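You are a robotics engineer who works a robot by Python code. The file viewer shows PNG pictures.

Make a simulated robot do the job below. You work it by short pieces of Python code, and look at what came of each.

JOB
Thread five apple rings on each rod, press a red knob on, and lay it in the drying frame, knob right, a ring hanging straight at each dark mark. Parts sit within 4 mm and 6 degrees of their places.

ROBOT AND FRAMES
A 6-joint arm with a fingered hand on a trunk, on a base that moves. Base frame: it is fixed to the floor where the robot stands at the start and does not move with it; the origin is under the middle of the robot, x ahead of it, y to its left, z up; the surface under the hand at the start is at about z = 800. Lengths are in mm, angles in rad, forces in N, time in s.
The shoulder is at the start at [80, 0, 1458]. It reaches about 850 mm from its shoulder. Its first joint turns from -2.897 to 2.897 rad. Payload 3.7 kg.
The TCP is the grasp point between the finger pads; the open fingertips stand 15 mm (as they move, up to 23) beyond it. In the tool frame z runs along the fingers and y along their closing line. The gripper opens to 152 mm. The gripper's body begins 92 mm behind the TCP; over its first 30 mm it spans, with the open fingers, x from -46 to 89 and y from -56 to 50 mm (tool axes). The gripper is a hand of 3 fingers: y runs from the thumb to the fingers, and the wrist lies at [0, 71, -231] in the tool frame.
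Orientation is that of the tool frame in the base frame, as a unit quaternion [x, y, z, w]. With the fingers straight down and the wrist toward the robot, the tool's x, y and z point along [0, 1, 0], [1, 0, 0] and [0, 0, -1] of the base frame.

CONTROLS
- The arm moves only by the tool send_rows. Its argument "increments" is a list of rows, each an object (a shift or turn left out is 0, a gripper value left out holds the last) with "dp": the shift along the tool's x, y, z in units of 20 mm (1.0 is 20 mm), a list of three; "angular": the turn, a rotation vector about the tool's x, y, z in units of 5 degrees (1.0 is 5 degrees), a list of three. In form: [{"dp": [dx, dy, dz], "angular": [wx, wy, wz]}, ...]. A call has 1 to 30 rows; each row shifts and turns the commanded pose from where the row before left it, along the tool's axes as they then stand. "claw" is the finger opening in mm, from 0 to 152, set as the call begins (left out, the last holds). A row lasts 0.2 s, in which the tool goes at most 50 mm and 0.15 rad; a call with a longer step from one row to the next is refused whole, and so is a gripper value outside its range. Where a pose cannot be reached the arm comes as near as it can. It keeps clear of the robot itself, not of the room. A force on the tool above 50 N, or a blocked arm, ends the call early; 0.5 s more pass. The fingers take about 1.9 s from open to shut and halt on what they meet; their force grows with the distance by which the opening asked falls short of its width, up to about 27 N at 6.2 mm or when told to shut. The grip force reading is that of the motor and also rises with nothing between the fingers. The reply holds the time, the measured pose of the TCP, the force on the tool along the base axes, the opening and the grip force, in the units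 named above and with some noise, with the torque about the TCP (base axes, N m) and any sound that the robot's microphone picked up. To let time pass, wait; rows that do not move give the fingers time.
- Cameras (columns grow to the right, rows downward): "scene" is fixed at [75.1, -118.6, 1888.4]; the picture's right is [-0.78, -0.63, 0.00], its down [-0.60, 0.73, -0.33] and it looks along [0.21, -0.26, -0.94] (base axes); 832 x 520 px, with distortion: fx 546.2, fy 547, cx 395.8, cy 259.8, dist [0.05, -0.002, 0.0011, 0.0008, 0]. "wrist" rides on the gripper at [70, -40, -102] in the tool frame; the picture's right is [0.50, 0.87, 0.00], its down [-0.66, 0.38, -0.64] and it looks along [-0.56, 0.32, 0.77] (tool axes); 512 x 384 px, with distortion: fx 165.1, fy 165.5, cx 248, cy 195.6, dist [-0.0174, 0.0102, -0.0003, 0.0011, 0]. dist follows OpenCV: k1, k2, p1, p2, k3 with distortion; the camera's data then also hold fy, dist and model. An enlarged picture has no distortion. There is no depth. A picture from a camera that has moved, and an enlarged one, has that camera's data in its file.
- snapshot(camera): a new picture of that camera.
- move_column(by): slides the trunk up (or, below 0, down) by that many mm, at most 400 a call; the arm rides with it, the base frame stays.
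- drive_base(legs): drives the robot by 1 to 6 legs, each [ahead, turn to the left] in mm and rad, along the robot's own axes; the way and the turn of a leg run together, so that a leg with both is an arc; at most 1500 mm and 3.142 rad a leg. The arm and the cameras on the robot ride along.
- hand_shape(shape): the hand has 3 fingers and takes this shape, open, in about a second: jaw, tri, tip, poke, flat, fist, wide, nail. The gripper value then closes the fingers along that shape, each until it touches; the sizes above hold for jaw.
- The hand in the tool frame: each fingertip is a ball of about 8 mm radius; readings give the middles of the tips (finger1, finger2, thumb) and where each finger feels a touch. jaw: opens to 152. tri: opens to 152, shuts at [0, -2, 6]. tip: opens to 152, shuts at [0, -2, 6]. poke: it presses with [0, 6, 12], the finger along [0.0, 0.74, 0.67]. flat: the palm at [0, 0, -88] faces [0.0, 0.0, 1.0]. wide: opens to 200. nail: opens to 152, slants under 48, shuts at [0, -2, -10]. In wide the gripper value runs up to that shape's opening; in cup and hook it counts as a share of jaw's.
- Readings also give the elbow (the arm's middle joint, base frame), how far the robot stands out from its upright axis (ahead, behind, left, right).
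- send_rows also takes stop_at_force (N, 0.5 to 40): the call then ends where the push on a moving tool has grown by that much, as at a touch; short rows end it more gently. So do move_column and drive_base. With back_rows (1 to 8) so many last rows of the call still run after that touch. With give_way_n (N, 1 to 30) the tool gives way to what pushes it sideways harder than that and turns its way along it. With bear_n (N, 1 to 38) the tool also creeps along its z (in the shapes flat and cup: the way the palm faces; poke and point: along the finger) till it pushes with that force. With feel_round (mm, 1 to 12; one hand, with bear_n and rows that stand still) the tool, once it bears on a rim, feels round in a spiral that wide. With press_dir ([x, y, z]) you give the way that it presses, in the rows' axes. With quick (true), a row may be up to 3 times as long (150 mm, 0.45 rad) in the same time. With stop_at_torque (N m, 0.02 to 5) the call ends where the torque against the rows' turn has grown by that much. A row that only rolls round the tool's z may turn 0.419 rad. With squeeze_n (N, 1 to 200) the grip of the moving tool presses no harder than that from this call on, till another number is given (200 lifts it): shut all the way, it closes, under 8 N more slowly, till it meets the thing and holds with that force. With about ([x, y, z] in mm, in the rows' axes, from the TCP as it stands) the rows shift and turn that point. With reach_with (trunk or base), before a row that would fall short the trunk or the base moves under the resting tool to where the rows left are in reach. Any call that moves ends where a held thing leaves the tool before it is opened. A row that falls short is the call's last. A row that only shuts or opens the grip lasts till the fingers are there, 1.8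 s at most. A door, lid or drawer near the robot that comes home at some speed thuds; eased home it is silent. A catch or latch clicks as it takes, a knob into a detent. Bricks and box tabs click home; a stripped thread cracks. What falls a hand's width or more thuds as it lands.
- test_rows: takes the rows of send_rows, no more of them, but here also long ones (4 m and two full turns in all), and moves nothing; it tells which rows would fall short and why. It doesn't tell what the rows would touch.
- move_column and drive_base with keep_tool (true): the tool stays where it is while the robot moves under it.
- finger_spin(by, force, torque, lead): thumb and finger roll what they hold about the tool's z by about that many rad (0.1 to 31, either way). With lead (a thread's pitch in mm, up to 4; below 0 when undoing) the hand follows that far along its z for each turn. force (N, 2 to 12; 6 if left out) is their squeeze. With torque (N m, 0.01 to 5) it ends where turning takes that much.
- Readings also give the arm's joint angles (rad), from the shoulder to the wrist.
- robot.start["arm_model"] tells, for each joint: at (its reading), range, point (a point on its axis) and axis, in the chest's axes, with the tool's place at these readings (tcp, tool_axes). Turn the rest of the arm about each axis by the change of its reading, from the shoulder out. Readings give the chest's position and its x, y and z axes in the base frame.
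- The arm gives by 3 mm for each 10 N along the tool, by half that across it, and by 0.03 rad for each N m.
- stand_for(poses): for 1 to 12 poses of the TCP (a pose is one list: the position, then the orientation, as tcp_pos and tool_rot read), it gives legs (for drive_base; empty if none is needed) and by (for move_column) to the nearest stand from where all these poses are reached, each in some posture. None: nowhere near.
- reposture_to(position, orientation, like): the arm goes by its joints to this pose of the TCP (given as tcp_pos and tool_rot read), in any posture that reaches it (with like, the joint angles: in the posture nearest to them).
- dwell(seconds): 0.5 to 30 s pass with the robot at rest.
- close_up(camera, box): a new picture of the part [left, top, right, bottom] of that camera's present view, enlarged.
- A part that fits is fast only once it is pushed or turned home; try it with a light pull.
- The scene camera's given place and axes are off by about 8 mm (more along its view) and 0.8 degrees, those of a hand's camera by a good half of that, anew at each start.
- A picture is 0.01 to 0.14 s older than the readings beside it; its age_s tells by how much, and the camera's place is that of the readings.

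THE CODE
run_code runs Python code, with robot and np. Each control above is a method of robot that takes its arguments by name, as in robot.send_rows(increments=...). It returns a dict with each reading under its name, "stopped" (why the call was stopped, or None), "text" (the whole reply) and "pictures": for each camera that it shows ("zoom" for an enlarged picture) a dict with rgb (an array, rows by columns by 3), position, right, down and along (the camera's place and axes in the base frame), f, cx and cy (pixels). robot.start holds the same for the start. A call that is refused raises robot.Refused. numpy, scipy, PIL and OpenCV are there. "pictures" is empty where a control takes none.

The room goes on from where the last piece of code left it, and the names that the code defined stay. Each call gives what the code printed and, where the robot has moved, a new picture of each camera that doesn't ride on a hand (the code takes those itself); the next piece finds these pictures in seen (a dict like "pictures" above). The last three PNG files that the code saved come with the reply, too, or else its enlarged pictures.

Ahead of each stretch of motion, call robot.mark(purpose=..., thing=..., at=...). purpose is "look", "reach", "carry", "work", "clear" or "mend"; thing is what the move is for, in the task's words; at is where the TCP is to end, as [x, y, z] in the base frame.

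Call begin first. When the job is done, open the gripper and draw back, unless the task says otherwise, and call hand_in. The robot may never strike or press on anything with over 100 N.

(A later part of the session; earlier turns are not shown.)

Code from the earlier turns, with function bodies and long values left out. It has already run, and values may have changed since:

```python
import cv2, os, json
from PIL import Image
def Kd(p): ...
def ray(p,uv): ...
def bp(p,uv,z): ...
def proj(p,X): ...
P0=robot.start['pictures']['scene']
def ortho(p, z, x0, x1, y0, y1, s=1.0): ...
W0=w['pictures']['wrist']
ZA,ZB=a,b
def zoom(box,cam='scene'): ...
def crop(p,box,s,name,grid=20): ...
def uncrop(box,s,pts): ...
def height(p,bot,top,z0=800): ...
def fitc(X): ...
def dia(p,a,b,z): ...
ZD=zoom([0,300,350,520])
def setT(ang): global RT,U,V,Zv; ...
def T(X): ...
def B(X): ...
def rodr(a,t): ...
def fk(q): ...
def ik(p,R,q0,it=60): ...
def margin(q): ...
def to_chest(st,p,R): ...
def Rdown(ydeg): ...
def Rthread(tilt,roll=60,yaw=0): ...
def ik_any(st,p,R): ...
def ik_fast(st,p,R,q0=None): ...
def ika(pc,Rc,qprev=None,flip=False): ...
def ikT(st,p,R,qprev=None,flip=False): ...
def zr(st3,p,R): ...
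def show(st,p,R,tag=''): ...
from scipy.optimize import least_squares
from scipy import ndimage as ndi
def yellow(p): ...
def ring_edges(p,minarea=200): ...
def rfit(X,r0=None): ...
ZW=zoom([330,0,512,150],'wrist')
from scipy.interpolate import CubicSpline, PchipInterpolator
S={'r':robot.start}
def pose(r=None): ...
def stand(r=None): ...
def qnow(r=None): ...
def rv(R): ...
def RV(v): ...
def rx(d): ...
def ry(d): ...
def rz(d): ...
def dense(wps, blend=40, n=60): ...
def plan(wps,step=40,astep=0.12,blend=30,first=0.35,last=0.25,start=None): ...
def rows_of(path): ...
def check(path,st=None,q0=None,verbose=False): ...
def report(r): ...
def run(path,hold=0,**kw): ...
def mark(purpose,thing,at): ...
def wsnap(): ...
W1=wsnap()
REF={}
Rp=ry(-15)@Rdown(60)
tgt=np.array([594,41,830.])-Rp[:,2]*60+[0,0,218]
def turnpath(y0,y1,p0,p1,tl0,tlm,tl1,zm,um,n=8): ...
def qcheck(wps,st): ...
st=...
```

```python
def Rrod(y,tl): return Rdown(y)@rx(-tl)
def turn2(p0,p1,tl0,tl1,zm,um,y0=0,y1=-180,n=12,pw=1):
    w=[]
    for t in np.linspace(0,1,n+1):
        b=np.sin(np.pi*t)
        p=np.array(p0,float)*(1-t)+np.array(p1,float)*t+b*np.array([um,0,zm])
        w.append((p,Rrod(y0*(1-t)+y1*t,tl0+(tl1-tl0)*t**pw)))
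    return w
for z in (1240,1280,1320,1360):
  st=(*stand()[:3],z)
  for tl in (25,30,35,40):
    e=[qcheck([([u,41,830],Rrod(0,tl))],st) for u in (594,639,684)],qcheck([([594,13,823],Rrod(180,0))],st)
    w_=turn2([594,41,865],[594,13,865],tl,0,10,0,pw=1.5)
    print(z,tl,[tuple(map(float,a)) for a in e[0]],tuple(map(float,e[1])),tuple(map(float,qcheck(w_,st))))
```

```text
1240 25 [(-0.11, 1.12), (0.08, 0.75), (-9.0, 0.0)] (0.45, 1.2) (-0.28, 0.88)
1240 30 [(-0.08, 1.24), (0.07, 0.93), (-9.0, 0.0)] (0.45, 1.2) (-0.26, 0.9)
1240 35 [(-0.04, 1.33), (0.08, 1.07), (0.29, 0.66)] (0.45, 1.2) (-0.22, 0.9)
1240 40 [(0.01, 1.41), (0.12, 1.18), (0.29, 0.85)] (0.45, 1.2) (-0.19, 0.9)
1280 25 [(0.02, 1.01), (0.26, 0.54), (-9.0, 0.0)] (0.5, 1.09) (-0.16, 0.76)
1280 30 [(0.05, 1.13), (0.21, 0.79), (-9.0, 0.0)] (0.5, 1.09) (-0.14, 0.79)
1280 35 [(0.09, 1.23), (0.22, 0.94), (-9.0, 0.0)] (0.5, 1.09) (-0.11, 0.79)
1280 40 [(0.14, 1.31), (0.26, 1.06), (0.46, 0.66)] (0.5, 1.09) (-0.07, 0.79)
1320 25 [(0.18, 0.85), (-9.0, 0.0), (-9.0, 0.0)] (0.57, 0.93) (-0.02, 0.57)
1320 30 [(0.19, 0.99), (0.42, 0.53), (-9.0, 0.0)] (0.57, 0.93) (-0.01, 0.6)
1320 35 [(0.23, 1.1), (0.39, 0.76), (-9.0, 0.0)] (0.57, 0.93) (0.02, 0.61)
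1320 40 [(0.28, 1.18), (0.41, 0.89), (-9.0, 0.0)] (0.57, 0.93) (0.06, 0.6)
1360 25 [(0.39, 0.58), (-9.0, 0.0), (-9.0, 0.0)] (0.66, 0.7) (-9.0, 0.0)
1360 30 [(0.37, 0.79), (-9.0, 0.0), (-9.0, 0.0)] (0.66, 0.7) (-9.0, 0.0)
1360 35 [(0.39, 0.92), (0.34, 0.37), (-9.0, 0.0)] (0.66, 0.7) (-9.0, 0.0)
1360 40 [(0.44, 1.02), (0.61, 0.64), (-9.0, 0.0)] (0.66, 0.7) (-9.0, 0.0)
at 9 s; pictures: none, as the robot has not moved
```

```python
def turn3(p0,p1,tls,zm,um,n=12):
    w=[]
    for t in np.linspace(0,1,n+1):
        b=np.sin(np.pi*t)
        p=np.array(p0,float)*(1-t)+np.array(p1,float)*t+b*np.array([um,0,zm])
        w.append((p,Rrod(-180*t,float(PchipInterpolator(np.linspace(0,1,len(tls)),tls)(t)))))
    return w
for z in (1260,1290,1320):
  st=(*stand()[:3],z)
  for tls in ([40,50,50,20,0],[45,55,55,25,0],[45,60,60,30,0],[45,55,45,10,0]):
   for um in (0,20):
    w_=turn3([594,41,865],[594,13,865],tls,10,um)
    print(z,tls,um,tuple(map(float,qcheck(w_,st))),end=' | ')
   print()
st=(*stand()[:3],1290)
w_=turn3([594,41,865],[594,13,865],[45,55,55,25,0],10,10)
check(w_,st,ikT(st,*w_[0]),True)
```

```text
1260 [40, 50, 50, 20, 0] 0 (-0.04, 0.79) | 1260 [40, 50, 50, 20, 0] 20 (-0.04, 0.55) | 
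1260 [45, 55, 55, 25, 0] 0 (0.02, 0.71) | 1260 [45, 55, 55, 25, 0] 20 (0.02, 0.42) | 
1260 [45, 60, 60, 30, 0] 0 (0.02, 0.58) | 1260 [45, 60, 60, 30, 0] 20 (-9.0, 0.0) | 
1260 [45, 55, 45, 10, 0] 0 (0.02, 0.85) | 1260 [45, 55, 45, 10, 0] 20 (0.02, 0.65) | 
1290 [40, 50, 50, 20, 0] 0 (0.06, 0.67) | 1290 [40, 50, 50, 20, 0] 20 (-9.0, 0.0) | 
1290 [45, 55, 55, 25, 0] 0 (0.12, 0.57) | 1290 [45, 55, 55, 25, 0] 20 (-9.0, 0.0) | 
1290 [45, 60, 60, 30, 0] 0 (0.12, 0.32) | 1290 [45, 60, 60, 30, 0] 20 (-9.0, 0.0) | 
1290 [45, 55, 45, 10, 0] 0 (0.12, 0.75) | 1290 [45, 55, 45, 10, 0] 20 (0.12, 0.49) | 
1320 [40, 50, 50, 20, 0] 0 (0.16, 0.47) | 1320 [40, 50, 50, 20, 0] 20 (-9.0, 0.0) | 
1320 [45, 55, 55, 25, 0] 0 (-9.0, 0.0) | 1320 [45, 55, 55, 25, 0] 20 (-9.0, 0.0) | 
1320 [45, 60, 60, 30, 0] 0 (-9.0, 0.0) | 1320 [45, 60, 60, 30, 0] 20 (-9.0, 0.0) | 
1320 [45, 55, 45, 10, 0] 0 (0.22, 0.6) | 1320 [45, 55, 45, 10, 0] 20 (-9.0, 0.0) | 
0 [594.  41. 865.] [  34.   30.   83.    3. -108.  -34.] [ 271.  186. 1011.]
1 [597.  39. 868.] [  31.   25.   89.    3. -105.  -16.] [255. 206. 995.]
2 [599.  36. 870.] [  27.   22.   92.   -1. -101.    2.] [250. 224. 988.]
3 [601.  34. 872.] [ 21.  23.  90.  -6. -99.  21.] [261. 235. 990.]
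4 [603.  32. 874.] [  17.   27.   84.  -10. -100.   39.] [ 284.  240. 1003.]
5 [604.  29. 875.] [ 15.  33.  74. -13. -99.  57.] [ 314.  242. 1023.]
6 [604.  27. 875.] [ 13.  41.  59. -15. -96.  74.] [ 348.  239. 1054.]
7 [604.  25. 875.] [ 15.  51.  41.  -9. -92.  89.] [ 384.  220. 1104.]
8 [603.  22. 874.] [ 20.  62.  22.   3. -84.  99.] [ 404.  185. 1163.]
9 [601.  20. 872.] [ 25.  63.  23.  14. -81. 107.] [ 393.  158. 1164.]
10 [599.  18. 870.] [ 29.  56.  39.  21. -82. 119.] [ 368.  148. 1127.]
11 [597.  15. 868.] [ 32.  48.  54.  24. -80. 132.] [ 338.  149. 1087.]
12 [594.  13. 865.] [ 34.  40.  68.  22. -74. 146.] [ 309.  160. 1050.]
rows 12 margin 0.18 at (1, [31, 25, 89, 3, -105, -16]) elbow z 988 min elbow bend 0.38 max dq 0.33 end q [ 34.  40.  68.  22. -74. 146.]
at 9 s; pictures: none, as the robot has not moved
```

```python
Rp=Rrod(0,35)
tgt=np.array([594,41,830.])-Rp[:,2]*45+[0,0,138]
print(tgt)
for wps in ([(tgt,Rp)],[([340,-150,1030],Rrod(15,25)),(tgt,Rp)],[([340,-180,1020],Rrod(10,25)),(tgt,Rp)],[([340,-200,1000],Rrod(0,25)),(tgt,Rp)]):
    path=plan(wps,blend=120); check(path,verbose=False)
```

```text
[ 568.19   41.   1004.86]
rows 16 margin -0.25 at (8, [57, 29, 91, -24, -130, -71]) elbow z 1174 min elbow bend 1.31 max dq 0.11 end q [  33.   31.   78.   -3. -113.  -35.]
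rows 16 margin -0.03 at (11, [49, 31, 81, -9, -117, -61]) elbow z 1182 min elbow bend 1.29 max dq 0.13 end q [  33.   31.   78.   -3. -113.  -35.]
rows 16 margin -0.01 at (2, [78, 40, 74, -39, -116, -97]) elbow z 1183 min elbow bend 1.13 max dq 0.11 end q [  33.   31.   78.   -3. -113.  -35.]
rows 17 margin -0.01 at (2, [78, 40, 73, -39, -115, -94]) elbow z 1183 min elbow bend 0.97 max dq 0.09 end q [  33.   31.   78.   -3. -113.  -35.]
at 9 s; pictures: none, as the robot has not moved
```

```python
pre=np.array([594,41,830.])-Rp[:,2]*55
mark('reach','rod',pre)
r=robot.move_column(by=-135); S['r']=r; report(r); print(stand())
wps=[([330,-190,895],Rrod(5,22)),(pre,Rp)]
path=plan(wps,blend=130); q=check(path)
```

```text
t 11.4 p [ 114.73 -191.01  931.1 ] z [ 0. -0. -1.] y [ 1.   -0.01  0.  ] F [-0.59  0.62 -0.3 ] M [ 0.01 -0.02  0.  ] gap 152.3 grip 0.1 stopped None
(np.float64(25.092026002254677), np.float64(301.239174462921), np.float64(-0.014098281265805713), np.float64(1322.6999999999998))
rows 16 margin -0.04 at (11, [49, 33, 78, -10, -118, -56]) elbow z 1047 min elbow bend 1.10 max dq 0.10 end q [  33.   31.   79.   -3. -114.  -35.]
at 11 s; pictures: scene
```

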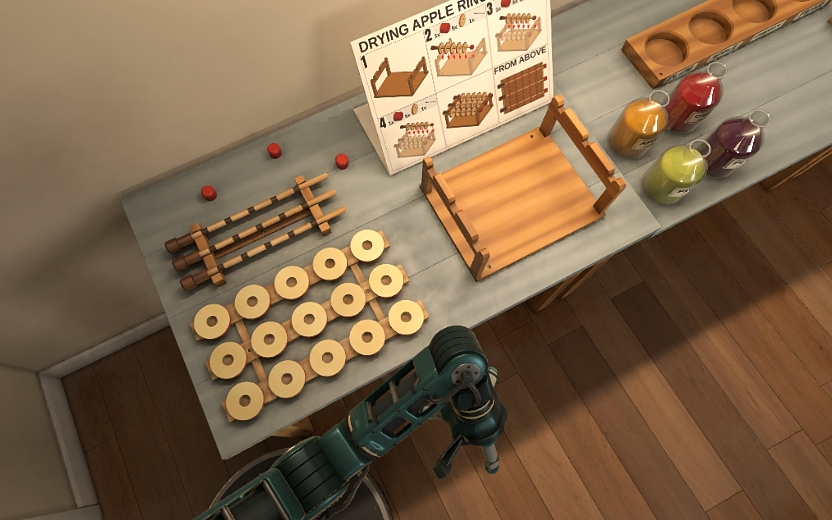

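```python
W2=wsnap(); W2z=[zoom([330,0,512,150],'wrist'),zoom([280,100,460,240],'wrist')]
for z_ in W2z: z_['pose']=pose()
Image.fromarray(W2['rgb']).resize((1024,768),Image.LANCZOS).save('w.png')
pre=np.array([594,41,830.])-Rp[:,2]*40
for mid,Rm in [([380,-180,885],Rrod(8,28)),([400,-170,880],Rrod(10,30)),([420,-170,880],Rrod(10,33))]:
    path=plan([(mid,Rm),(pre,Rp)],blend=130); q=check(path)
```

```text
rows 17 margin -0.02 at (3, [75, 41, 72, -35, -116, -93]) elbow z 1051 min elbow bend 1.03 max dq 0.10 end q [  33.   32.   75.   -3. -111.  -34.]
rows 17 margin -0.02 at (3, [75, 40, 73, -35, -116, -93]) elbow z 1051 min elbow bend 1.02 max dq 0.11 end q [  33.   32.   75.   -3. -111.  -34.]
rows 17 margin -0.02 at (3, [75, 40, 73, -35, -116, -93]) elbow z 1051 min elbow bend 0.97 max dq 0.11 end q [  33.   32.   75.   -3. -111.  -34.]
at 11 s; pictures: w.png
```

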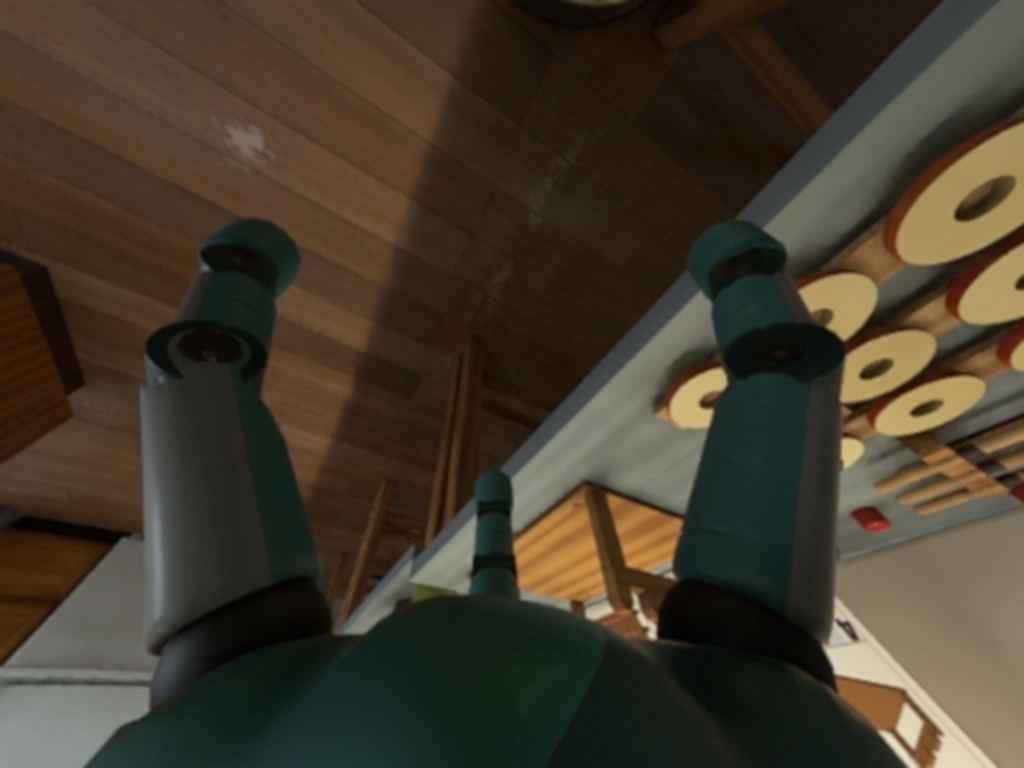

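```python
pre=np.array([594,41,830.])-Rp[:,2]*45
path=plan([([200,-215,915],Rrod(5,8)),([420,-170,885],Rrod(10,33)),(pre,Rp)],blend=110); q=check(path)
mark('reach','rod',pre)
r=run(path,claw=42); print(r['fingertips'],r['stands out'],np.degrees(qnow()),stand())
W3=wsnap(); Image.fromarray(W3['rgb']).resize((1280,960),Image.LANCZOS).save('w.png')
c=proj(P0,[B(pre)])[0]; Z3=zoom([c[0]-70,c[1]-30,c[0]+70,c[1]+60]); Image.fromarray(Z3['rgb']).save('a.png')
```

```text
rows 17 margin 0.01 at (1, [79, 41, 73, -43, -115, -98]) elbow z 1049 min elbow bend 0.95 max dq 0.11 end q [  33.   31.   77.   -3. -112.  -35.]
t 15.2 p [568.46  40.78 866.8 ] z [ 0.57  0.   -0.82] y [ 0.82 -0.    0.57] F [-0.21  0.24  0.4 ] M [ 0.05 -0.01 -0.03] gap 42.1 grip 0.1 stopped None
   joints allow a turn about the tool's z of: [0.175, -2.269]
   err [ 0.27 -0.22 -0.06] [ 0.27 -0.01 -0.09]
[[25.0, 14.0, 6.0], [-25.2, 14.7, 5.9], [0.1, -29.3, 6.1]] [575.0, 268.0, 304.0, 319.0] [  33.     31.28   76.6    -2.81 -112.19  -34.72] (np.float64(25.223405682281253), np.float64(301.1868353792825), np.float64(-0.014189573745968777), np.float64(1322.6999999999998))
at 15 s; pictures: scene, w.png, a.png
```

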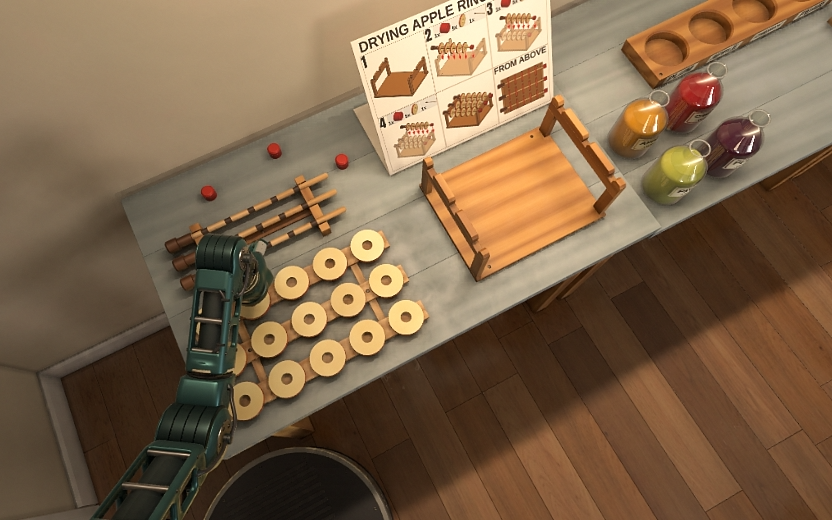

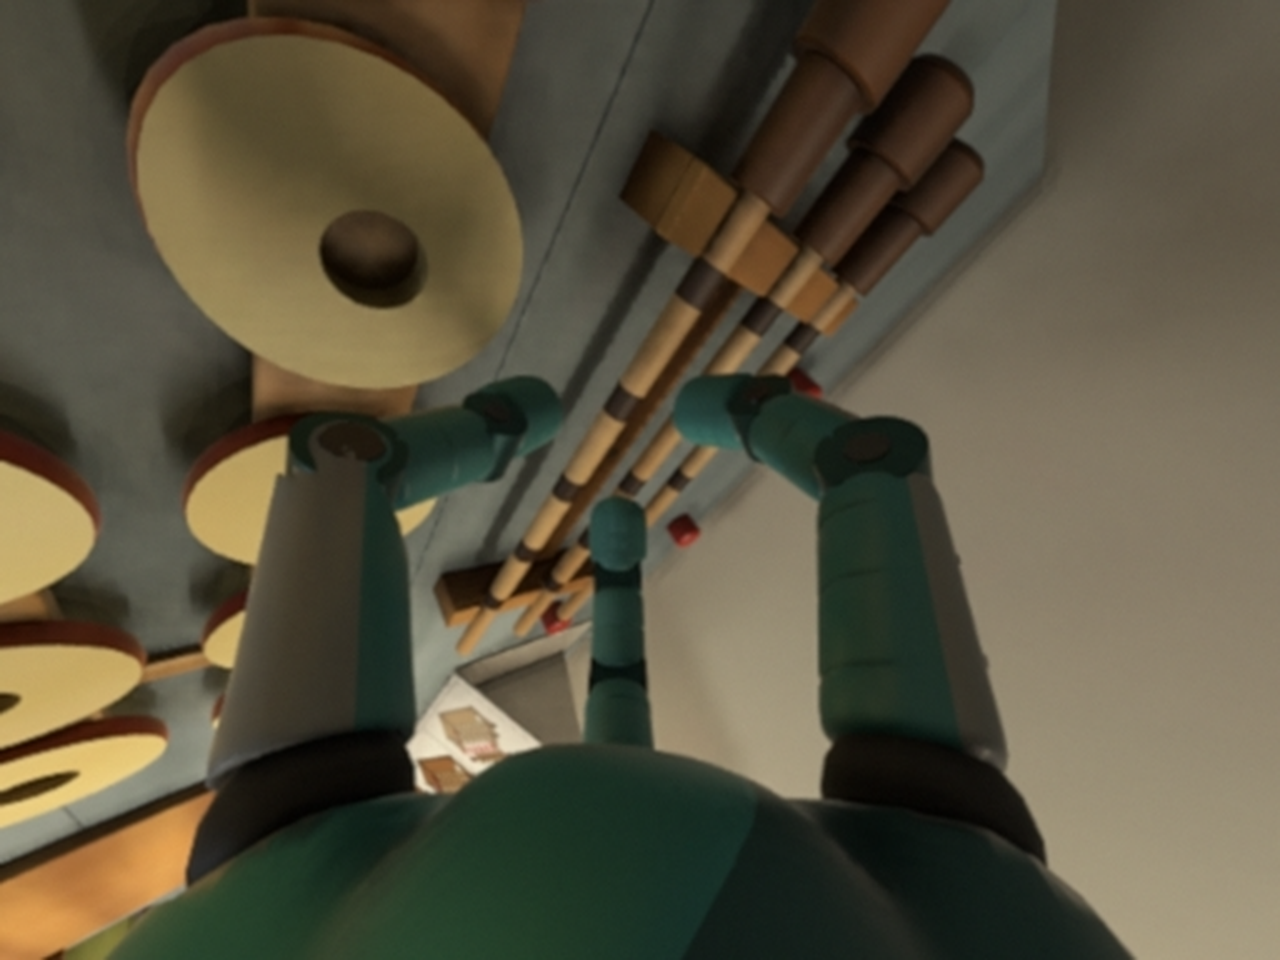

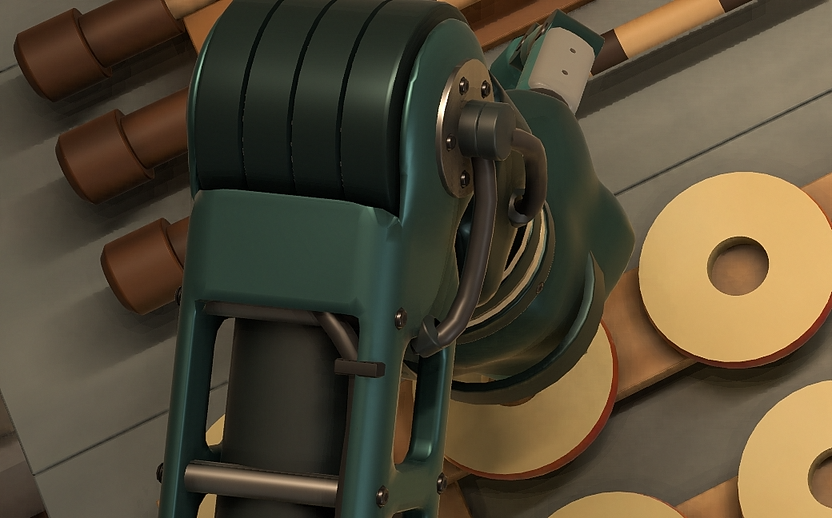

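```python
def camtool(p):
    t,R=p['pose']; M=np.array([p['right'],p['down'],p['along']])
    return R.T@(T(p['position'])-t),(T(M)@R)
for w_ in (W1,W2,W3): print(*camtool(w_))
def on_finger_plane(p,uv,angdeg,off=0):
    o,_=camtool(p); v=T(ray(p,uv))@p['pose'][1]; a=np.radians(angdeg); e=np.array([np.cos(a),np.sin(a),0]); n=np.array([-e[1],e[0],0])
    n=n*np.sign(o@n)
    X=o+v*((off-o@n)/(v@n))[:,None]; return np.c_[X@e,X[:,2]]
print('thumb axes',on_finger_plane(W3,np.array([[350,440],[492,405]])/2.5-0.3,-90,9))
print('thumb mid plane',on_finger_plane(W3,np.array([[535,405],[290,440],[275,480],[208,780],[412,730],[400,515],[560,410],[520,377],[300,770]])/2.5-0.3,-90,0))
print('f1 mid plane',on_finger_plane(W3,np.array([[705,408],[928,445],[1005,750],[822,730],[820,500],[675,410],[720,375]])/2.5-0.3,30,0))
print('open thumb',on_finger_plane(W2,np.array([[255,260],[147,345],[148,640],[318,575],[275,420],[298,260],[250,220]])/2-0.25,-90,0))
W3z=[zoom([40,0,220,160],'wrist'),zoom([230,0,400,150],'wrist'),zoom([160,130,300,270],'wrist')]
for z_ in W3z: z_['pose']=pose()
Image.fromarray(np.hstack([z_['rgb'] for z_ in W3z])).save('a.png')
```

```text
[  70.08  -40.07 -103.64] [[ 0.5   0.87  0.  ]
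 [-0.67  0.38 -0.64]
 [-0.56  0.32  0.77]]
[  67.87  -41.79 -102.31] [[ 0.5   0.87 -0.  ]
 [-0.66  0.38 -0.64]
 [-0.56  0.32  0.77]]
[  69.78  -40.14 -104.02] [[ 0.5   0.87  0.  ]
 [-0.66  0.38 -0.64]
 [-0.56  0.32  0.76]]
thumb axes [[ 62.45 -40.75]
 [ 43.05  -9.88]]
thumb mid plane [[ 31.78  14.78]
 [ 73.73 -37.47]
 [ 70.46 -47.73]
 [ 52.91 -89.93]
 [ 34.1  -81.55]
 [ 49.82 -45.78]
 [ 23.48  18.96]
 [ 39.4   27.23]
 [ 44.93 -87.95]]
f1 mid plane [[ 31.12  13.45]
 [ 70.04 -36.35]
 [ 52.17 -86.74]
 [ 33.26 -81.28]
 [ 47.78 -40.11]
 [ 21.39  20.84]
 [ 39.22  28.98]]
open thumb [[ 90.5    3.51]
 [ 86.75 -43.69]
 [ 55.03 -90.1 ]
 [ 38.27 -79.15]
 [ 58.33 -51.44]
 [ 82.76  15.23]
 [103.6   25.88]]
at 15 s; pictures: a.png
```

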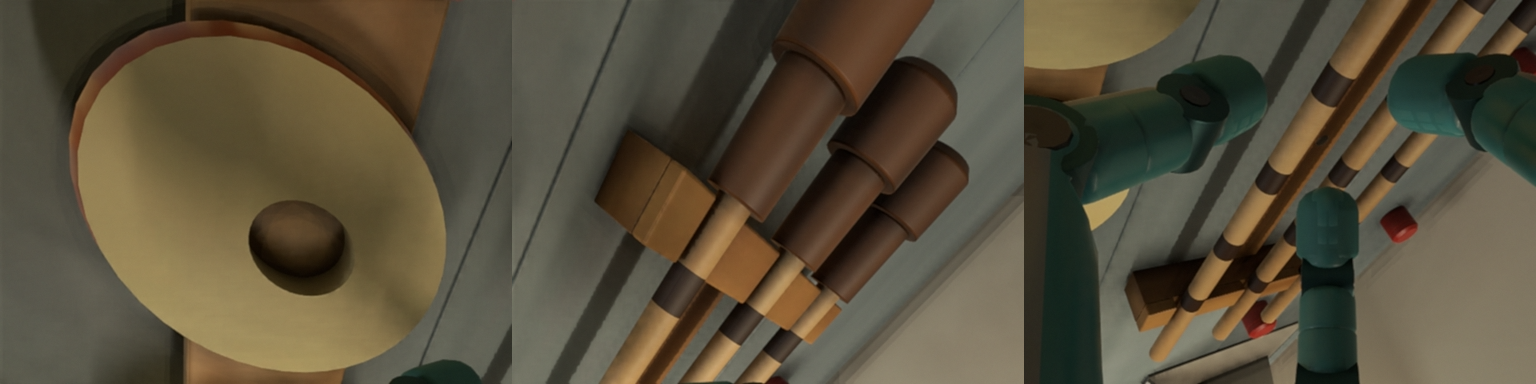

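```python
def corr(p,x,dp=(0,0,0)):
    # x: shift and turn of the camera in its own axes
    M=np.array([p['right'],p['down'],p['along']]); Uu,_,Vt=np.linalg.svd(M); M=Uu@Vt
    M2=RV(np.array(x[3:6]))@M
    q=dict(p); q['position']=np.array(p['position'])+M.T@np.array(x[:3])+np.array(dp); q['right'],q['down'],q['along']=M2
    return q
def samp(p,uv):
    g=p['rgb'].astype(np.float32)
    return np.stack([ndi.map_coordinates(g[...,k],[uv[:,1],uv[:,0]],order=1,mode='nearest') for k in range(3)],1)
def face_edge(p,C,e1,e2,r0=28,r1=42,n=72,thr=22,blur=3.0):
    H,W_=p['rgb'].shape[:2]; out=[]
    M=np.array(p['along'])
    for a in np.arange(n)*2*np.pi/n:
        d=np.cos(a)*np.array(e1)+np.sin(a)*np.array(e2)
        X=B(np.array([C+d*r0,C+d*r1]))
        if np.min((X-p['position'])@M)<25: continue
        ends=proj(p,X)
        if (ends<2).any() or (ends[:,0]>W_-3).any() or (ends[:,1]>H-3).any(): continue
        L=np.linalg.norm(ends[1]-ends[0])
        if L<5: continue
        t=np.linspace(0,1,int(L*4)); uv=ends[0]+np.outer(t,ends[1]-ends[0]); c=samp(p,uv); c0=c[:4].mean(0)
        if not(0.72<c0[1]/(c0[0]+1)<1.0 and c0[2]/(c0[0]+1)<0.66 and c0[0]>70): continue
        dd=np.linalg.norm(c-c0,axis=1); i=np.argmax(dd>thr)
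        if dd[i]<=thr or i<2: continue
        mx=dd[i:i+int(blur*4)].max(); j=np.argmax(dd>mx/2)
        if j<1: continue
        f=(mx/2-dd[j-1])/(dd[j]-dd[j-1]); out.append(uv[j-1]+f*(uv[j]-uv[j-1]))
    return np.array(out).reshape(-1,2)
def grid(g): # g: u0,v0,yaw,ztop
    Rg=rz(g[2]); return np.array([np.array([g[0],g[1],g[3]])+Rg@[86*(i-1),-86*(j-2),0] for i in range(3) for j in range(5)])
wp=[('0',W0),('0',ZW),('1',W1),('2',W2),('2',W2z[0]),('2',W2z[1]),('3',W3),('3',W3z[0])]
sp=[REF['ringsA'],REF['ringsB']]
gw=np.array([417.3,-21.5,0.35,816.]); xs=np.zeros(6); xw=np.zeros(6); dps={k:np.zeros(3) for k in '0123'}
gs=np.array([420,-41.8,0.35,816.])
Es=[[(k,face_edge(p,C,[1,0,0],[0,1,0])) for k,C in enumerate(grid(gs))] for p in sp]
def ring_res(p,E,G):
    out=[]
    for k,uv in E:
        if len(uv)<8: continue
        X=T(bp(p,uv,G[k][2])); d=X-G[k]; r_=np.linalg.norm(d,axis=1); Y=G[k]+d/r_[:,None]*34.9
        tn=np.cross([0,0,1],d/r_[:,None]); a=proj(p,B(Y)); b=proj(p,B(Y+tn))-a; b/=np.linalg.norm(b,axis=1)[:,None]
        out.append((uv-a)[:,0]*b[:,1]-(uv-a)[:,1]*b[:,0])
    return np.concatenate(out) if out else np.zeros(0)
for it in range(3):
    Ew=[[(k,face_edge(corr(p,xw,dps[n]),C,[1,0,0],[0,1,0],r0=27,r1=44,blur=2.5 if p['f']<200 else 4)) for k,C in enumerate(grid(gw))] for n,p in wp]
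    def f(x):
        G=grid(x[:4]); o=[]
        for (n,p),E in zip(wp,Ew):
            i=int(n); sg=0.3 if p['f']<200 else 0.6
            r_=ring_res(corr(p,x[4:10],x[10+3*i:13+3*i]),E,G)/sg
            o.append(np.sign(r_)*np.sqrt(2*np.log1p(r_**2/2))*0.4)
        o+=[x[4:7]/3,x[7:10]/0.005,x[10:]/0.9]
        return np.concatenate(o)
    s_=least_squares(f,np.r_[gw,xw,np.concatenate([dps[k] for k in '0123'])],x_scale=np.r_[1,1,.1,1,1,1,1,.002,.002,.002,np.ones(12)])
    gw=s_.x[:4]; xw=s_.x[4:10]; dps={k:s_.x[10+3*i:13+3*i] for i,k in enumerate('0123')}
    print(gw,xw[:3],np.degrees(xw[3:]),dps,[np.median(np.abs(ring_res(corr(p,xw,dps[n]),E,grid(gw)))).round(2) for (n,p),E in zip(wp,Ew)])
print(np.sqrt(np.diag(np.linalg.inv(s_.jac.T@s_.jac)))[:10])
def fs(x):
    o=[]
    for p,E in zip(sp,Es):
        r_=ring_res(corr(p,x),E,grid(gw))/0.4; o.append(np.sign(r_)*np.sqrt(2*np.log1p(r_**2/2))*0.4)
    return np.concatenate(o+[x[:3]/8,x[3:]/0.012])
s2=least_squares(fs,xs,x_scale=[1,1,1,.001,.001,.001]); xs=s2.x; print(xs[:3],np.degrees(xs[3:]),np.sqrt(np.diag(np.linalg.inv(s2.jac.T@s2.jac))),[np.median(np.abs(ring_res(corr(p,xs),E,grid(gw)))) for p,E in zip(sp,Es)])
```

```text
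[416.28 -24.12  -0.16 824.75] [-1.46  3.67 -1.86] [ 0.16 -0.36  0.16] {'0': array([0.54, 0.31, 1.16]), '1': array([-0.29, -0.53, -0.77]), '2': array([0.51, 0.89, 0.1 ]), '3': array([-0.76, -0.68, -0.5 ])} [np.float64(0.21), np.float64(0.32), np.float64(0.16), np.float64(0.2), np.float64(0.15), np.float64(0.25), np.float64(0.21), np.float64(0.65)]
[416.4  -24.04  -0.17 824.76] [-1.37  3.62 -1.78] [ 0.15 -0.37  0.14] {'0': array([0.52, 0.27, 1.14]), '1': array([-0.31, -0.5 , -0.78]), '2': array([0.56, 0.94, 0.1 ]), '3': array([-0.78, -0.72, -0.45])} [np.float64(0.21), np.float64(0.3), np.float64(0.14), np.float64(0.2), np.float64(0.15), np.float64(0.28), np.float64(0.24), np.float64(0.62)]
[416.41 -24.05  -0.17 824.76] [-1.38  3.61 -1.77] [ 0.16 -0.37  0.14] {'0': array([0.52, 0.27, 1.13]), '1': array([-0.31, -0.5 , -0.78]), '2': array([0.56, 0.94, 0.1 ]), '3': array([-0.78, -0.72, -0.45])} [np.float64(0.21), np.float64(0.3), np.float64(0.14), np.float64(0.19), np.float64(0.15), np.float64(0.28), np.float64(0.24), np.float64(0.63)]
[1.39 2.02 0.08 1.67 1.6  1.7  1.81 0.   0.   0.  ]
[-4.95  3.46 -1.37] [ 0.31  0.51 -0.39] [1.12 1.28 0.34 0.   0.   0.  ] [np.float64(0.15990575102510352), np.float64(0.15862734479612234)]
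at 15 s; pictures: none, as the robot has not moved
```

```python
ZT=gw[3]-16
def sc(p): return corr(p,xs)
def wc(p,nominal=True):
    # wrist picture with the camera put on the measured hand pose
    return corr(p,xw)
def sbp(p,uv,z): return T(bp(sc(p),uv,z))
def sproj(p,X): return proj(sc(p),B(X))
def wproj(p,X): return proj(wc(p),B(X))
zr_=ZT+28
print('rod ends',sbp(ZA,[[146,225],[186,322],[228,427]],zr_),sbp(ZB,[[523,187],[564,263],[608,346]],zr_))
print('left bar',sbp(ZA,[[275,118],[323,96],[407,426],[456,403]],zr_))
print('right bar',sbp(ZB,[[365,204],[403,187],[493,455],[533,436]],zr_))
print('knobs',sbp(ZB,[[268,67],[588,115]],ZT+24.5))
print('marks',sbp(ZA,[[446,339],[574,278],[701,218]],zr_),sbp(ZB,[[349,466],[456,415]],zr_))
print('left edge',sbp(ZD,[[375,0],[522,375]],ZT))
q=uncrop([200,280,520,480],4,[[1113,577],[1042,511],[1025,493],[925,672],[848,603],[830,586]])
print(height(sc(ZA),q[0],q[1],ZT)[1:],height(sc(ZA),q[0],q[2],ZT)[1:],height(sc(ZA),q[3],q[4],ZT)[1:],height(sc(ZA),q[3],q[5],ZT)[1:])
def draw(p,lines,name=None,s=1,pr=None,pts=(),im=None):
    im=cv2.resize(p['rgb'],None,fx=s,fy=s,interpolation=cv2.INTER_CUBIC).copy() if im is None else im
    pr=pr or (wproj if p.get('pose') is not None else sproj)
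    for L in lines:
        uv=(pr(p,np.array(L,float))+0.5)*s-0.5
        cv2.polylines(im,[np.round(np.clip(uv,-5000,5000)*8).astype(np.int32)],False,(0,255,255),1,cv2.LINE_AA,3)
    for X in pts:
        uv=(pr(p,np.array(X,float))[0]+0.5)*s-0.5; cv2.circle(im,tuple(np.round(np.clip(uv,-5000,5000)*8).astype(int)),20,(255,0,255),-1,cv2.LINE_AA,3)
    if name: Image.fromarray(im).save(name)
    return im
def circ(C,n,r,k=48):
    n=np.array(n,float);n/=np.linalg.norm(n); a=np.cross(n,[0.3,0.1,0.9]);a/=np.linalg.norm(a);b=np.cross(n,a)
    t=np.linspace(0,2*np.pi,k+1); return np.array(C)+r*(np.outer(np.cos(t),a)+np.outer(np.sin(t),b))
def boxl(u0,u1,v0,v1,z0,z1):
    L=[[[u0,v0,z],[u1,v0,z],[u1,v1,z],[u0,v1,z],[u0,v0,z]] for z in (z0,z1)]
    return L+[[[u,v,z0],[u,v,z1]] for u in (u0,u1) for v in (v0,v1)]
```

```text
rod ends [[688.97 171.76 836.76]
 [645.33 171.8  836.76]
 [599.41 172.26 836.76]] [[ 681.2  -192.89  836.76]
 [ 637.86 -192.78  836.76]
 [ 591.75 -192.35  836.76]]
left bar [[707.14 113.09 836.76]
 [707.06  93.57 836.76]
 [568.8  113.67 836.76]
 [568.59  94.38 836.76]]
right bar [[ 707.25 -125.64  836.76]
 [ 706.98 -144.52  836.76]
 [ 568.44 -124.73  836.76]
 [ 568.32 -144.15  836.76]]
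knobs [[ 795.52 -115.15  833.26]
 [ 702.55 -235.79  833.26]]
marks [[593.54  88.38 836.76]
 [593.46  36.96 836.76]
 [593.2  -14.64 836.76]] [[ 593.42  -66.62  836.76]
 [ 593.36 -118.38  836.76]]
left edge [[599.51 225.55 808.76]
 [256.94 226.92 808.76]]
(np.float64(21.568821781802626), np.float64(0.09090380276392396)) (np.float64(26.961970623826346), np.float64(0.030790799409529373)) (np.float64(22.62624102146674), np.float64(0.07809569197661398)) (np.float64(27.921993684685958), np.float64(0.1541610584797046))
at 15 s; pictures: none, as the robot has not moved
```

```python
def rodlines(p0,p1,r=6,cam=None):
    p0=np.array(p0,float);p1=np.array(p1,float); d=(p1-p0)/np.linalg.norm(p1-p0); o=T(cam['position'])
    w=(o-p0)-((o-p0)@d)*d; D=np.linalg.norm(w); w/=D; n=np.cross(d,w); c=r/D; s=np.sqrt(1-c*c)
    return [[p0+(p1-p0)*t+r*(c*w+sg*s*n) for t in np.linspace(0,1,12)] for sg in (1,-1)]
ims=[]
for z_ in W3z[1:]:
    L=rodlines([593.5,115,zr_],[593.3,-192,zr_],6,wc(z_))+boxl(568.7,707,94,113.5,ZT,ZT+28)+boxl(568.4,707,-144.3,-125,ZT,ZT+28)+[circ([593.4,v+d,zr_],[0,1,0],6) for v in (88.4,37,-14.6,-66.6,-118.4) for d in (-7,7)]
    ims.append(draw(z_,L,s=1.7))
Image.fromarray(np.hstack(ims)).save('a.png')
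```

```text
at 15 s; pictures: a.png
```

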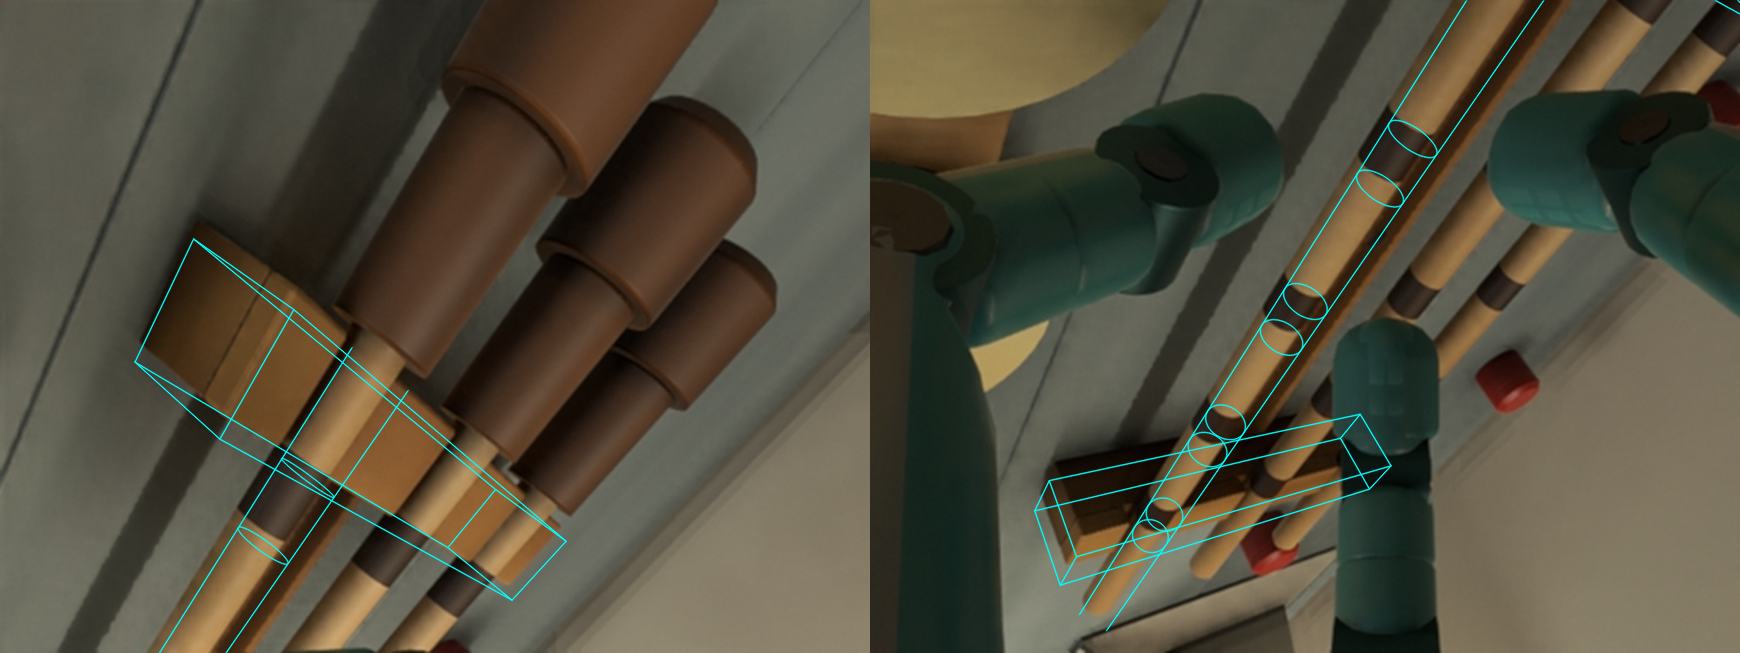

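```python
def tri(obs):
    A=np.zeros((3,3));b=np.zeros(3);L=[]
    for p,uv in obs:
        d=ray(p,[uv])[0];o=np.array(p['position']);M=np.eye(3)-np.outer(d,d);A+=M;b+=M@o;L.append((M,o))
    X=np.linalg.solve(A,b); return T(X),np.round([np.linalg.norm(M@(X-o)) for M,o in L],2)
qa=uncrop([200,280,520,480],4,[[925,672],[1113,577],[848,603],[1042,511]])
qb=uncrop([400,300,680,500],4,[[406,715],[564,640],[383,642],[539,567]])
crop(W3z[1],[60,100,260,330],4,'a.png'); crop(W3z[2],[80,230,260,384],5,'b.png')
```

```text
at 15 s; pictures: a.png, b.png
```

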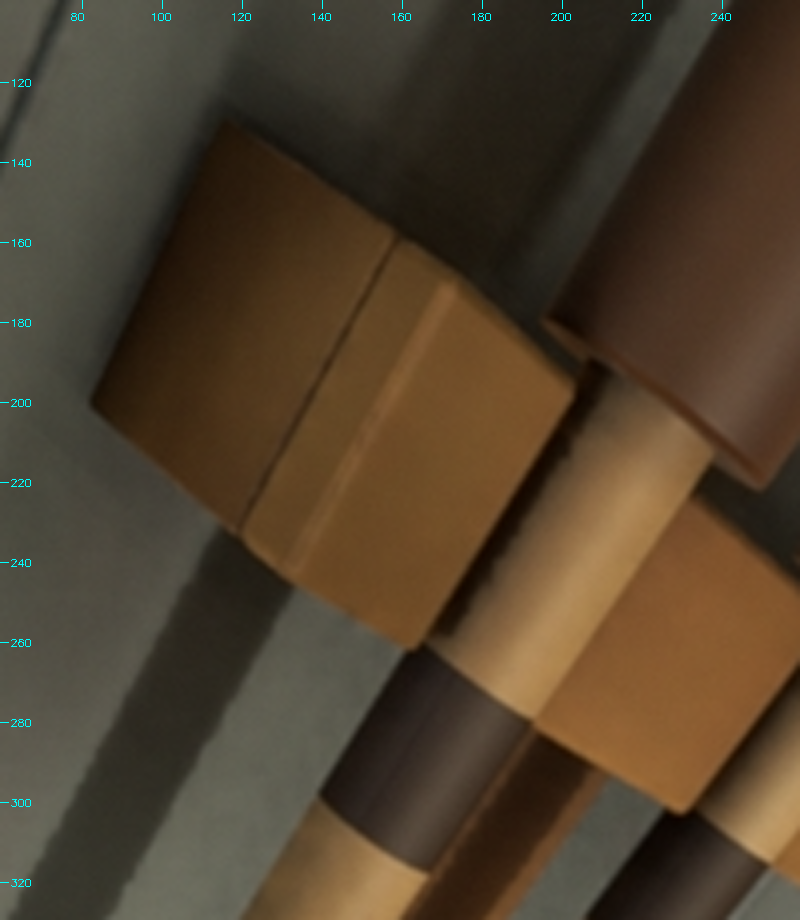

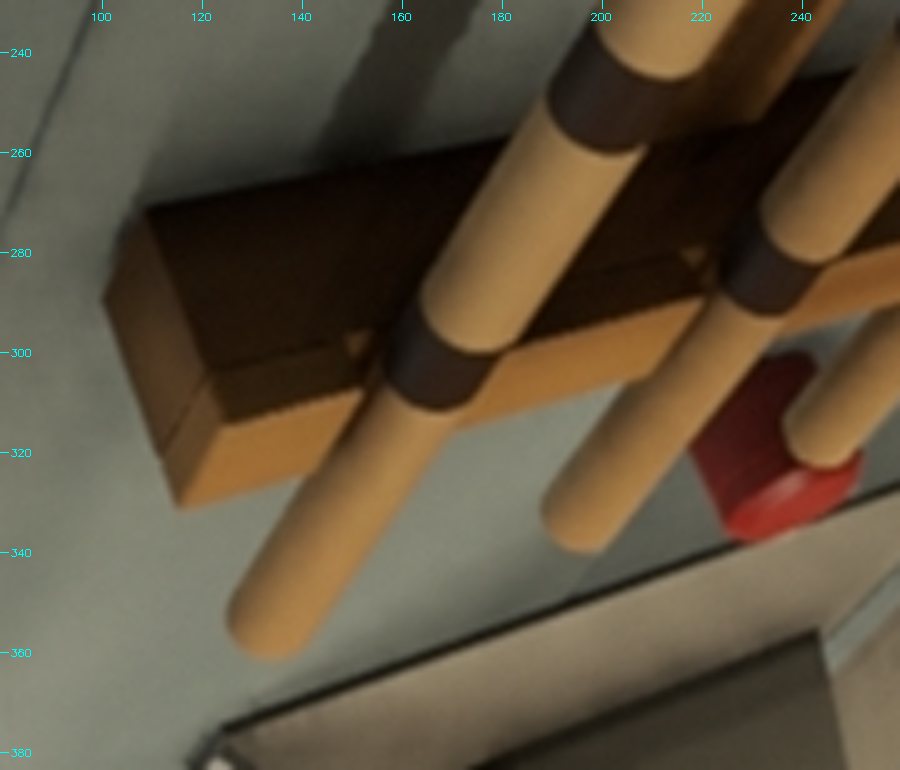

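```python
wa=uncrop([60,100],4,[[226,119],[90,404],[399,236],[240,535]])
wb=uncrop([80,230],5,[[146,207],[103,299],[208,373],[163,455]])
PT=[]
for a_,b_ in zip(qa,wa): PT.append([(ZA,None,a_),(W3z[1],'3',b_)])
for a_,b_ in zip(qb,wb): PT.append([(ZB,None,a_),(W3z[2],'3',b_)])
for ob in PT: print(tri([(sc(p) if n is None else corr(p,xw,dps[n]),uv) for p,n,uv in ob]))
```

```text
(array([571.04, 114.92, 803.55]), array([0.19, 0.19]))
(array([571.8 ,  95.61, 802.52]), array([0.02, 0.02]))
(array([571.95, 115.11, 824.11]), array([0.07, 0.07]))
(array([571.54,  95.63, 824.77]), array([0.05, 0.05]))
(array([ 571.42, -124.77,  802.39]), array([0.11, 0.11]))
(array([ 571.36, -144.49,  802.39]), array([0.19, 0.19]))
(array([ 571.59, -125.19,  823.85]), array([0.21, 0.21]))
(array([ 571.81, -144.41,  823.42]), array([0.26, 0.26]))
at 15 s; pictures: none, as the robot has not moved
```

```python
ZT=802.5; zr_=ZT+28
print('rod ends',sbp(ZA,[[146,225],[186,322],[228,427]],zr_),sbp(ZB,[[523,187],[564,263],[608,346]],zr_))
print('left bar',sbp(ZA,[[275,118],[323,96],[407,426],[456,403]],zr_))
print('right bar',sbp(ZB,[[365,204],[403,187],[493,455],[533,436]],zr_))
print('knobs',sbp(ZB,[[268,67],[588,115]],ZT+24.5))
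print('marks',sbp(ZA,[[446,339],[574,278],[701,218]],zr_),sbp(ZB,[[349,466],[456,415]],zr_))
print('left edge',sbp(ZD,[[375,0],[522,375]],ZT))
ims=[]
for z_ in W3z[1:]:
    cam=corr(z_,xw,dps['3'])
    L=rodlines([596.2,115,zr_],[596.1,-193,zr_],6,cam)+[circ([596.2,v,zr_],[0,1,0],10.5) for v in (117,144)]+[circ([596.2,v,zr_],[0,1,0],14) for v in (146,)]+[circ([596.2,-193,zr_],[0,1,0],4)]
    ims.append(draw(z_,L,s=1.7,pr=lambda p,X:proj(cam,B(X))))
Image.fromarray(np.hstack(ims)).save('a.png')
Rp=Rrod(0,30); pg=np.array([596.2,22,zr_])-Rp@[0,-4.7,5]
path=plan([(pg-Rp[:,2]*14,Rp),(pg,Rp)],step=14,blend=12); check(path)
def turn4(p0,p1,tls,zs,us,n=16):
    w=[]
    for t in np.linspace(0,1,n+1):
        I=lambda a:float(PchipInterpolator(np.linspace(0,1,len(a)),a)(t))
        p=np.array(p0,float)*(1-t)+np.array(p1,float)*t+[I(us),0,I(zs)]
        w.append((p,Rrod(-180*t,I(tls))))
    return w
w_=turn4(pg+[0,0,40],[592,27,868],[42,52,40,8,-5],[0,8,10,10,0],[0,0,-15,-15,0])
path=plan([(pg+[0,0,15],Rp)]+w_,start=(pg,Rp),blend=20); check(path,None,ikT(stand(),pg,Rp))
```

```text
rod ends [[692.38 173.22 830.5 ]
 [648.48 173.25 830.5 ]
 [602.29 173.72 830.5 ]] [[ 684.57 -193.61  830.5 ]
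 [ 640.97 -193.49  830.5 ]
 [ 594.58 -193.06  830.5 ]]
left bar [[710.66 114.2  830.5 ]
 [710.58  94.56 830.5 ]
 [571.5  114.79 830.5 ]
 [571.29  95.38 830.5 ]]
right bar [[ 710.77 -125.95  830.5 ]
 [ 710.5  -144.95  830.5 ]
 [ 571.13 -125.04  830.5 ]
 [ 571.02 -144.57  830.5 ]]
knobs [[ 799.56 -115.4   827.  ]
 [ 706.03 -236.76  827.  ]]
marks [[596.38  89.34 830.5 ]
 [596.31  37.62 830.5 ]
 [596.04 -14.29 830.5 ]] [[ 596.27  -66.58  830.5 ]
 [ 596.2  -118.65  830.5 ]]
left edge [[602.31 227.28 802.5 ]
 [257.76 228.66 802.5 ]]
rows 6 margin 0.06 at (1, [33, 33, 74, -3, -111, -35]) elbow z 1050 min elbow bend 0.88 max dq 0.13 end q [  32.   42.   50.   -5. -101.  -33.]
rows 33 margin 0.17 at (2, [33, 38, 63, -3, -105, -34]) elbow z 1025 min elbow bend 0.81 max dq 0.16 end q [ 34.  34.  71.  26. -67. 144.]
at 15 s; pictures: a.png
```

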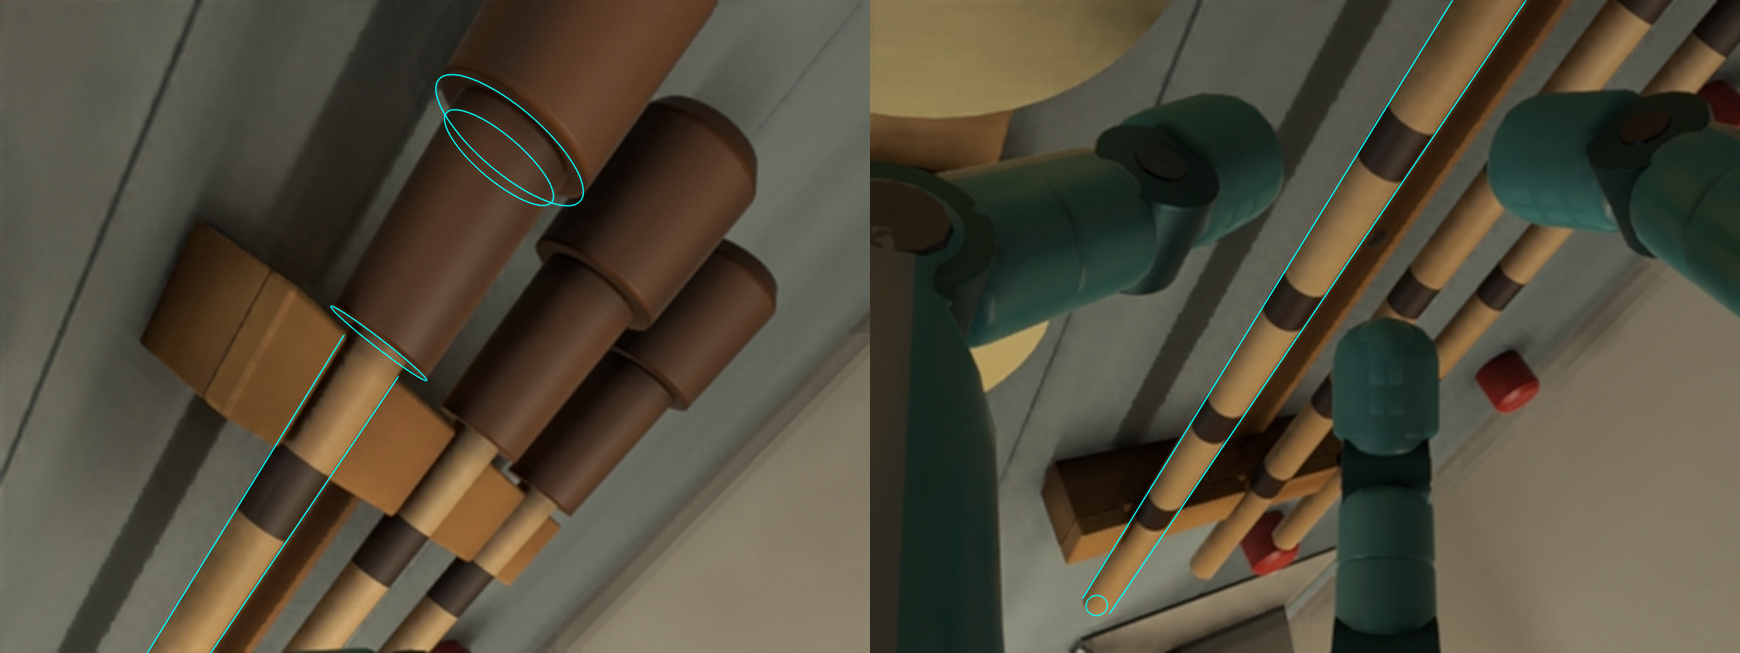

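```python
mark('reach','rod',pg)
path=plan([(pg-Rp[:,2]*14,Rp),(pg,Rp)],step=14,blend=12)
r=run(path,stop_at_force=8)
if not r['stopped']:
    r=robot.send_rows(increments=[{'dp':[0,0,0]}],claw=0,squeeze_n=20); S['r']=r; report(r); print(r['fingertips'])
W4=wsnap(); Image.fromarray(W4['rgb']).resize((1280,960),Image.LANCZOS).save('w.png')
```

```text
t 17.7 p [594.37  20.79 839.1 ] z [ 0.51  0.   -0.86] y [ 0.86 -0.    0.51] F [ 0.47 -0.34 -0.7 ] M [-0.01 -0.04 -0.04] gap 42.1 grip 0.1 stopped None
   joints allow a turn about the tool's z of: [3.665, -2.269]
   err [-3.4  -1.21  1.92] [ 0.13 -0.35  0.07]
t 19.6 p [598.22  20.7  839.8 ] z [ 0.5  -0.   -0.86] y [0.86 0.   0.5 ] F [ 4.78 -0.23  3.8 ] M [-0.01 -0.06  0.01] gap 7.7 grip 20.2 stopped None
   mean force: [0.69, -0.4, 1.15] | touch: [[7.1, -0.6, 8.8], [-7.5, -1.2, 9.0], [-0.3, -12.9, 8.8]] | joints allow a turn about the tool's z of: [3.665, -2.269]
[[7.7, 5.1, 7.3], [-8.5, 3.0, 6.5], [-0.2, -18.8, 7.3]]
at 20 s; pictures: scene, w.png
```

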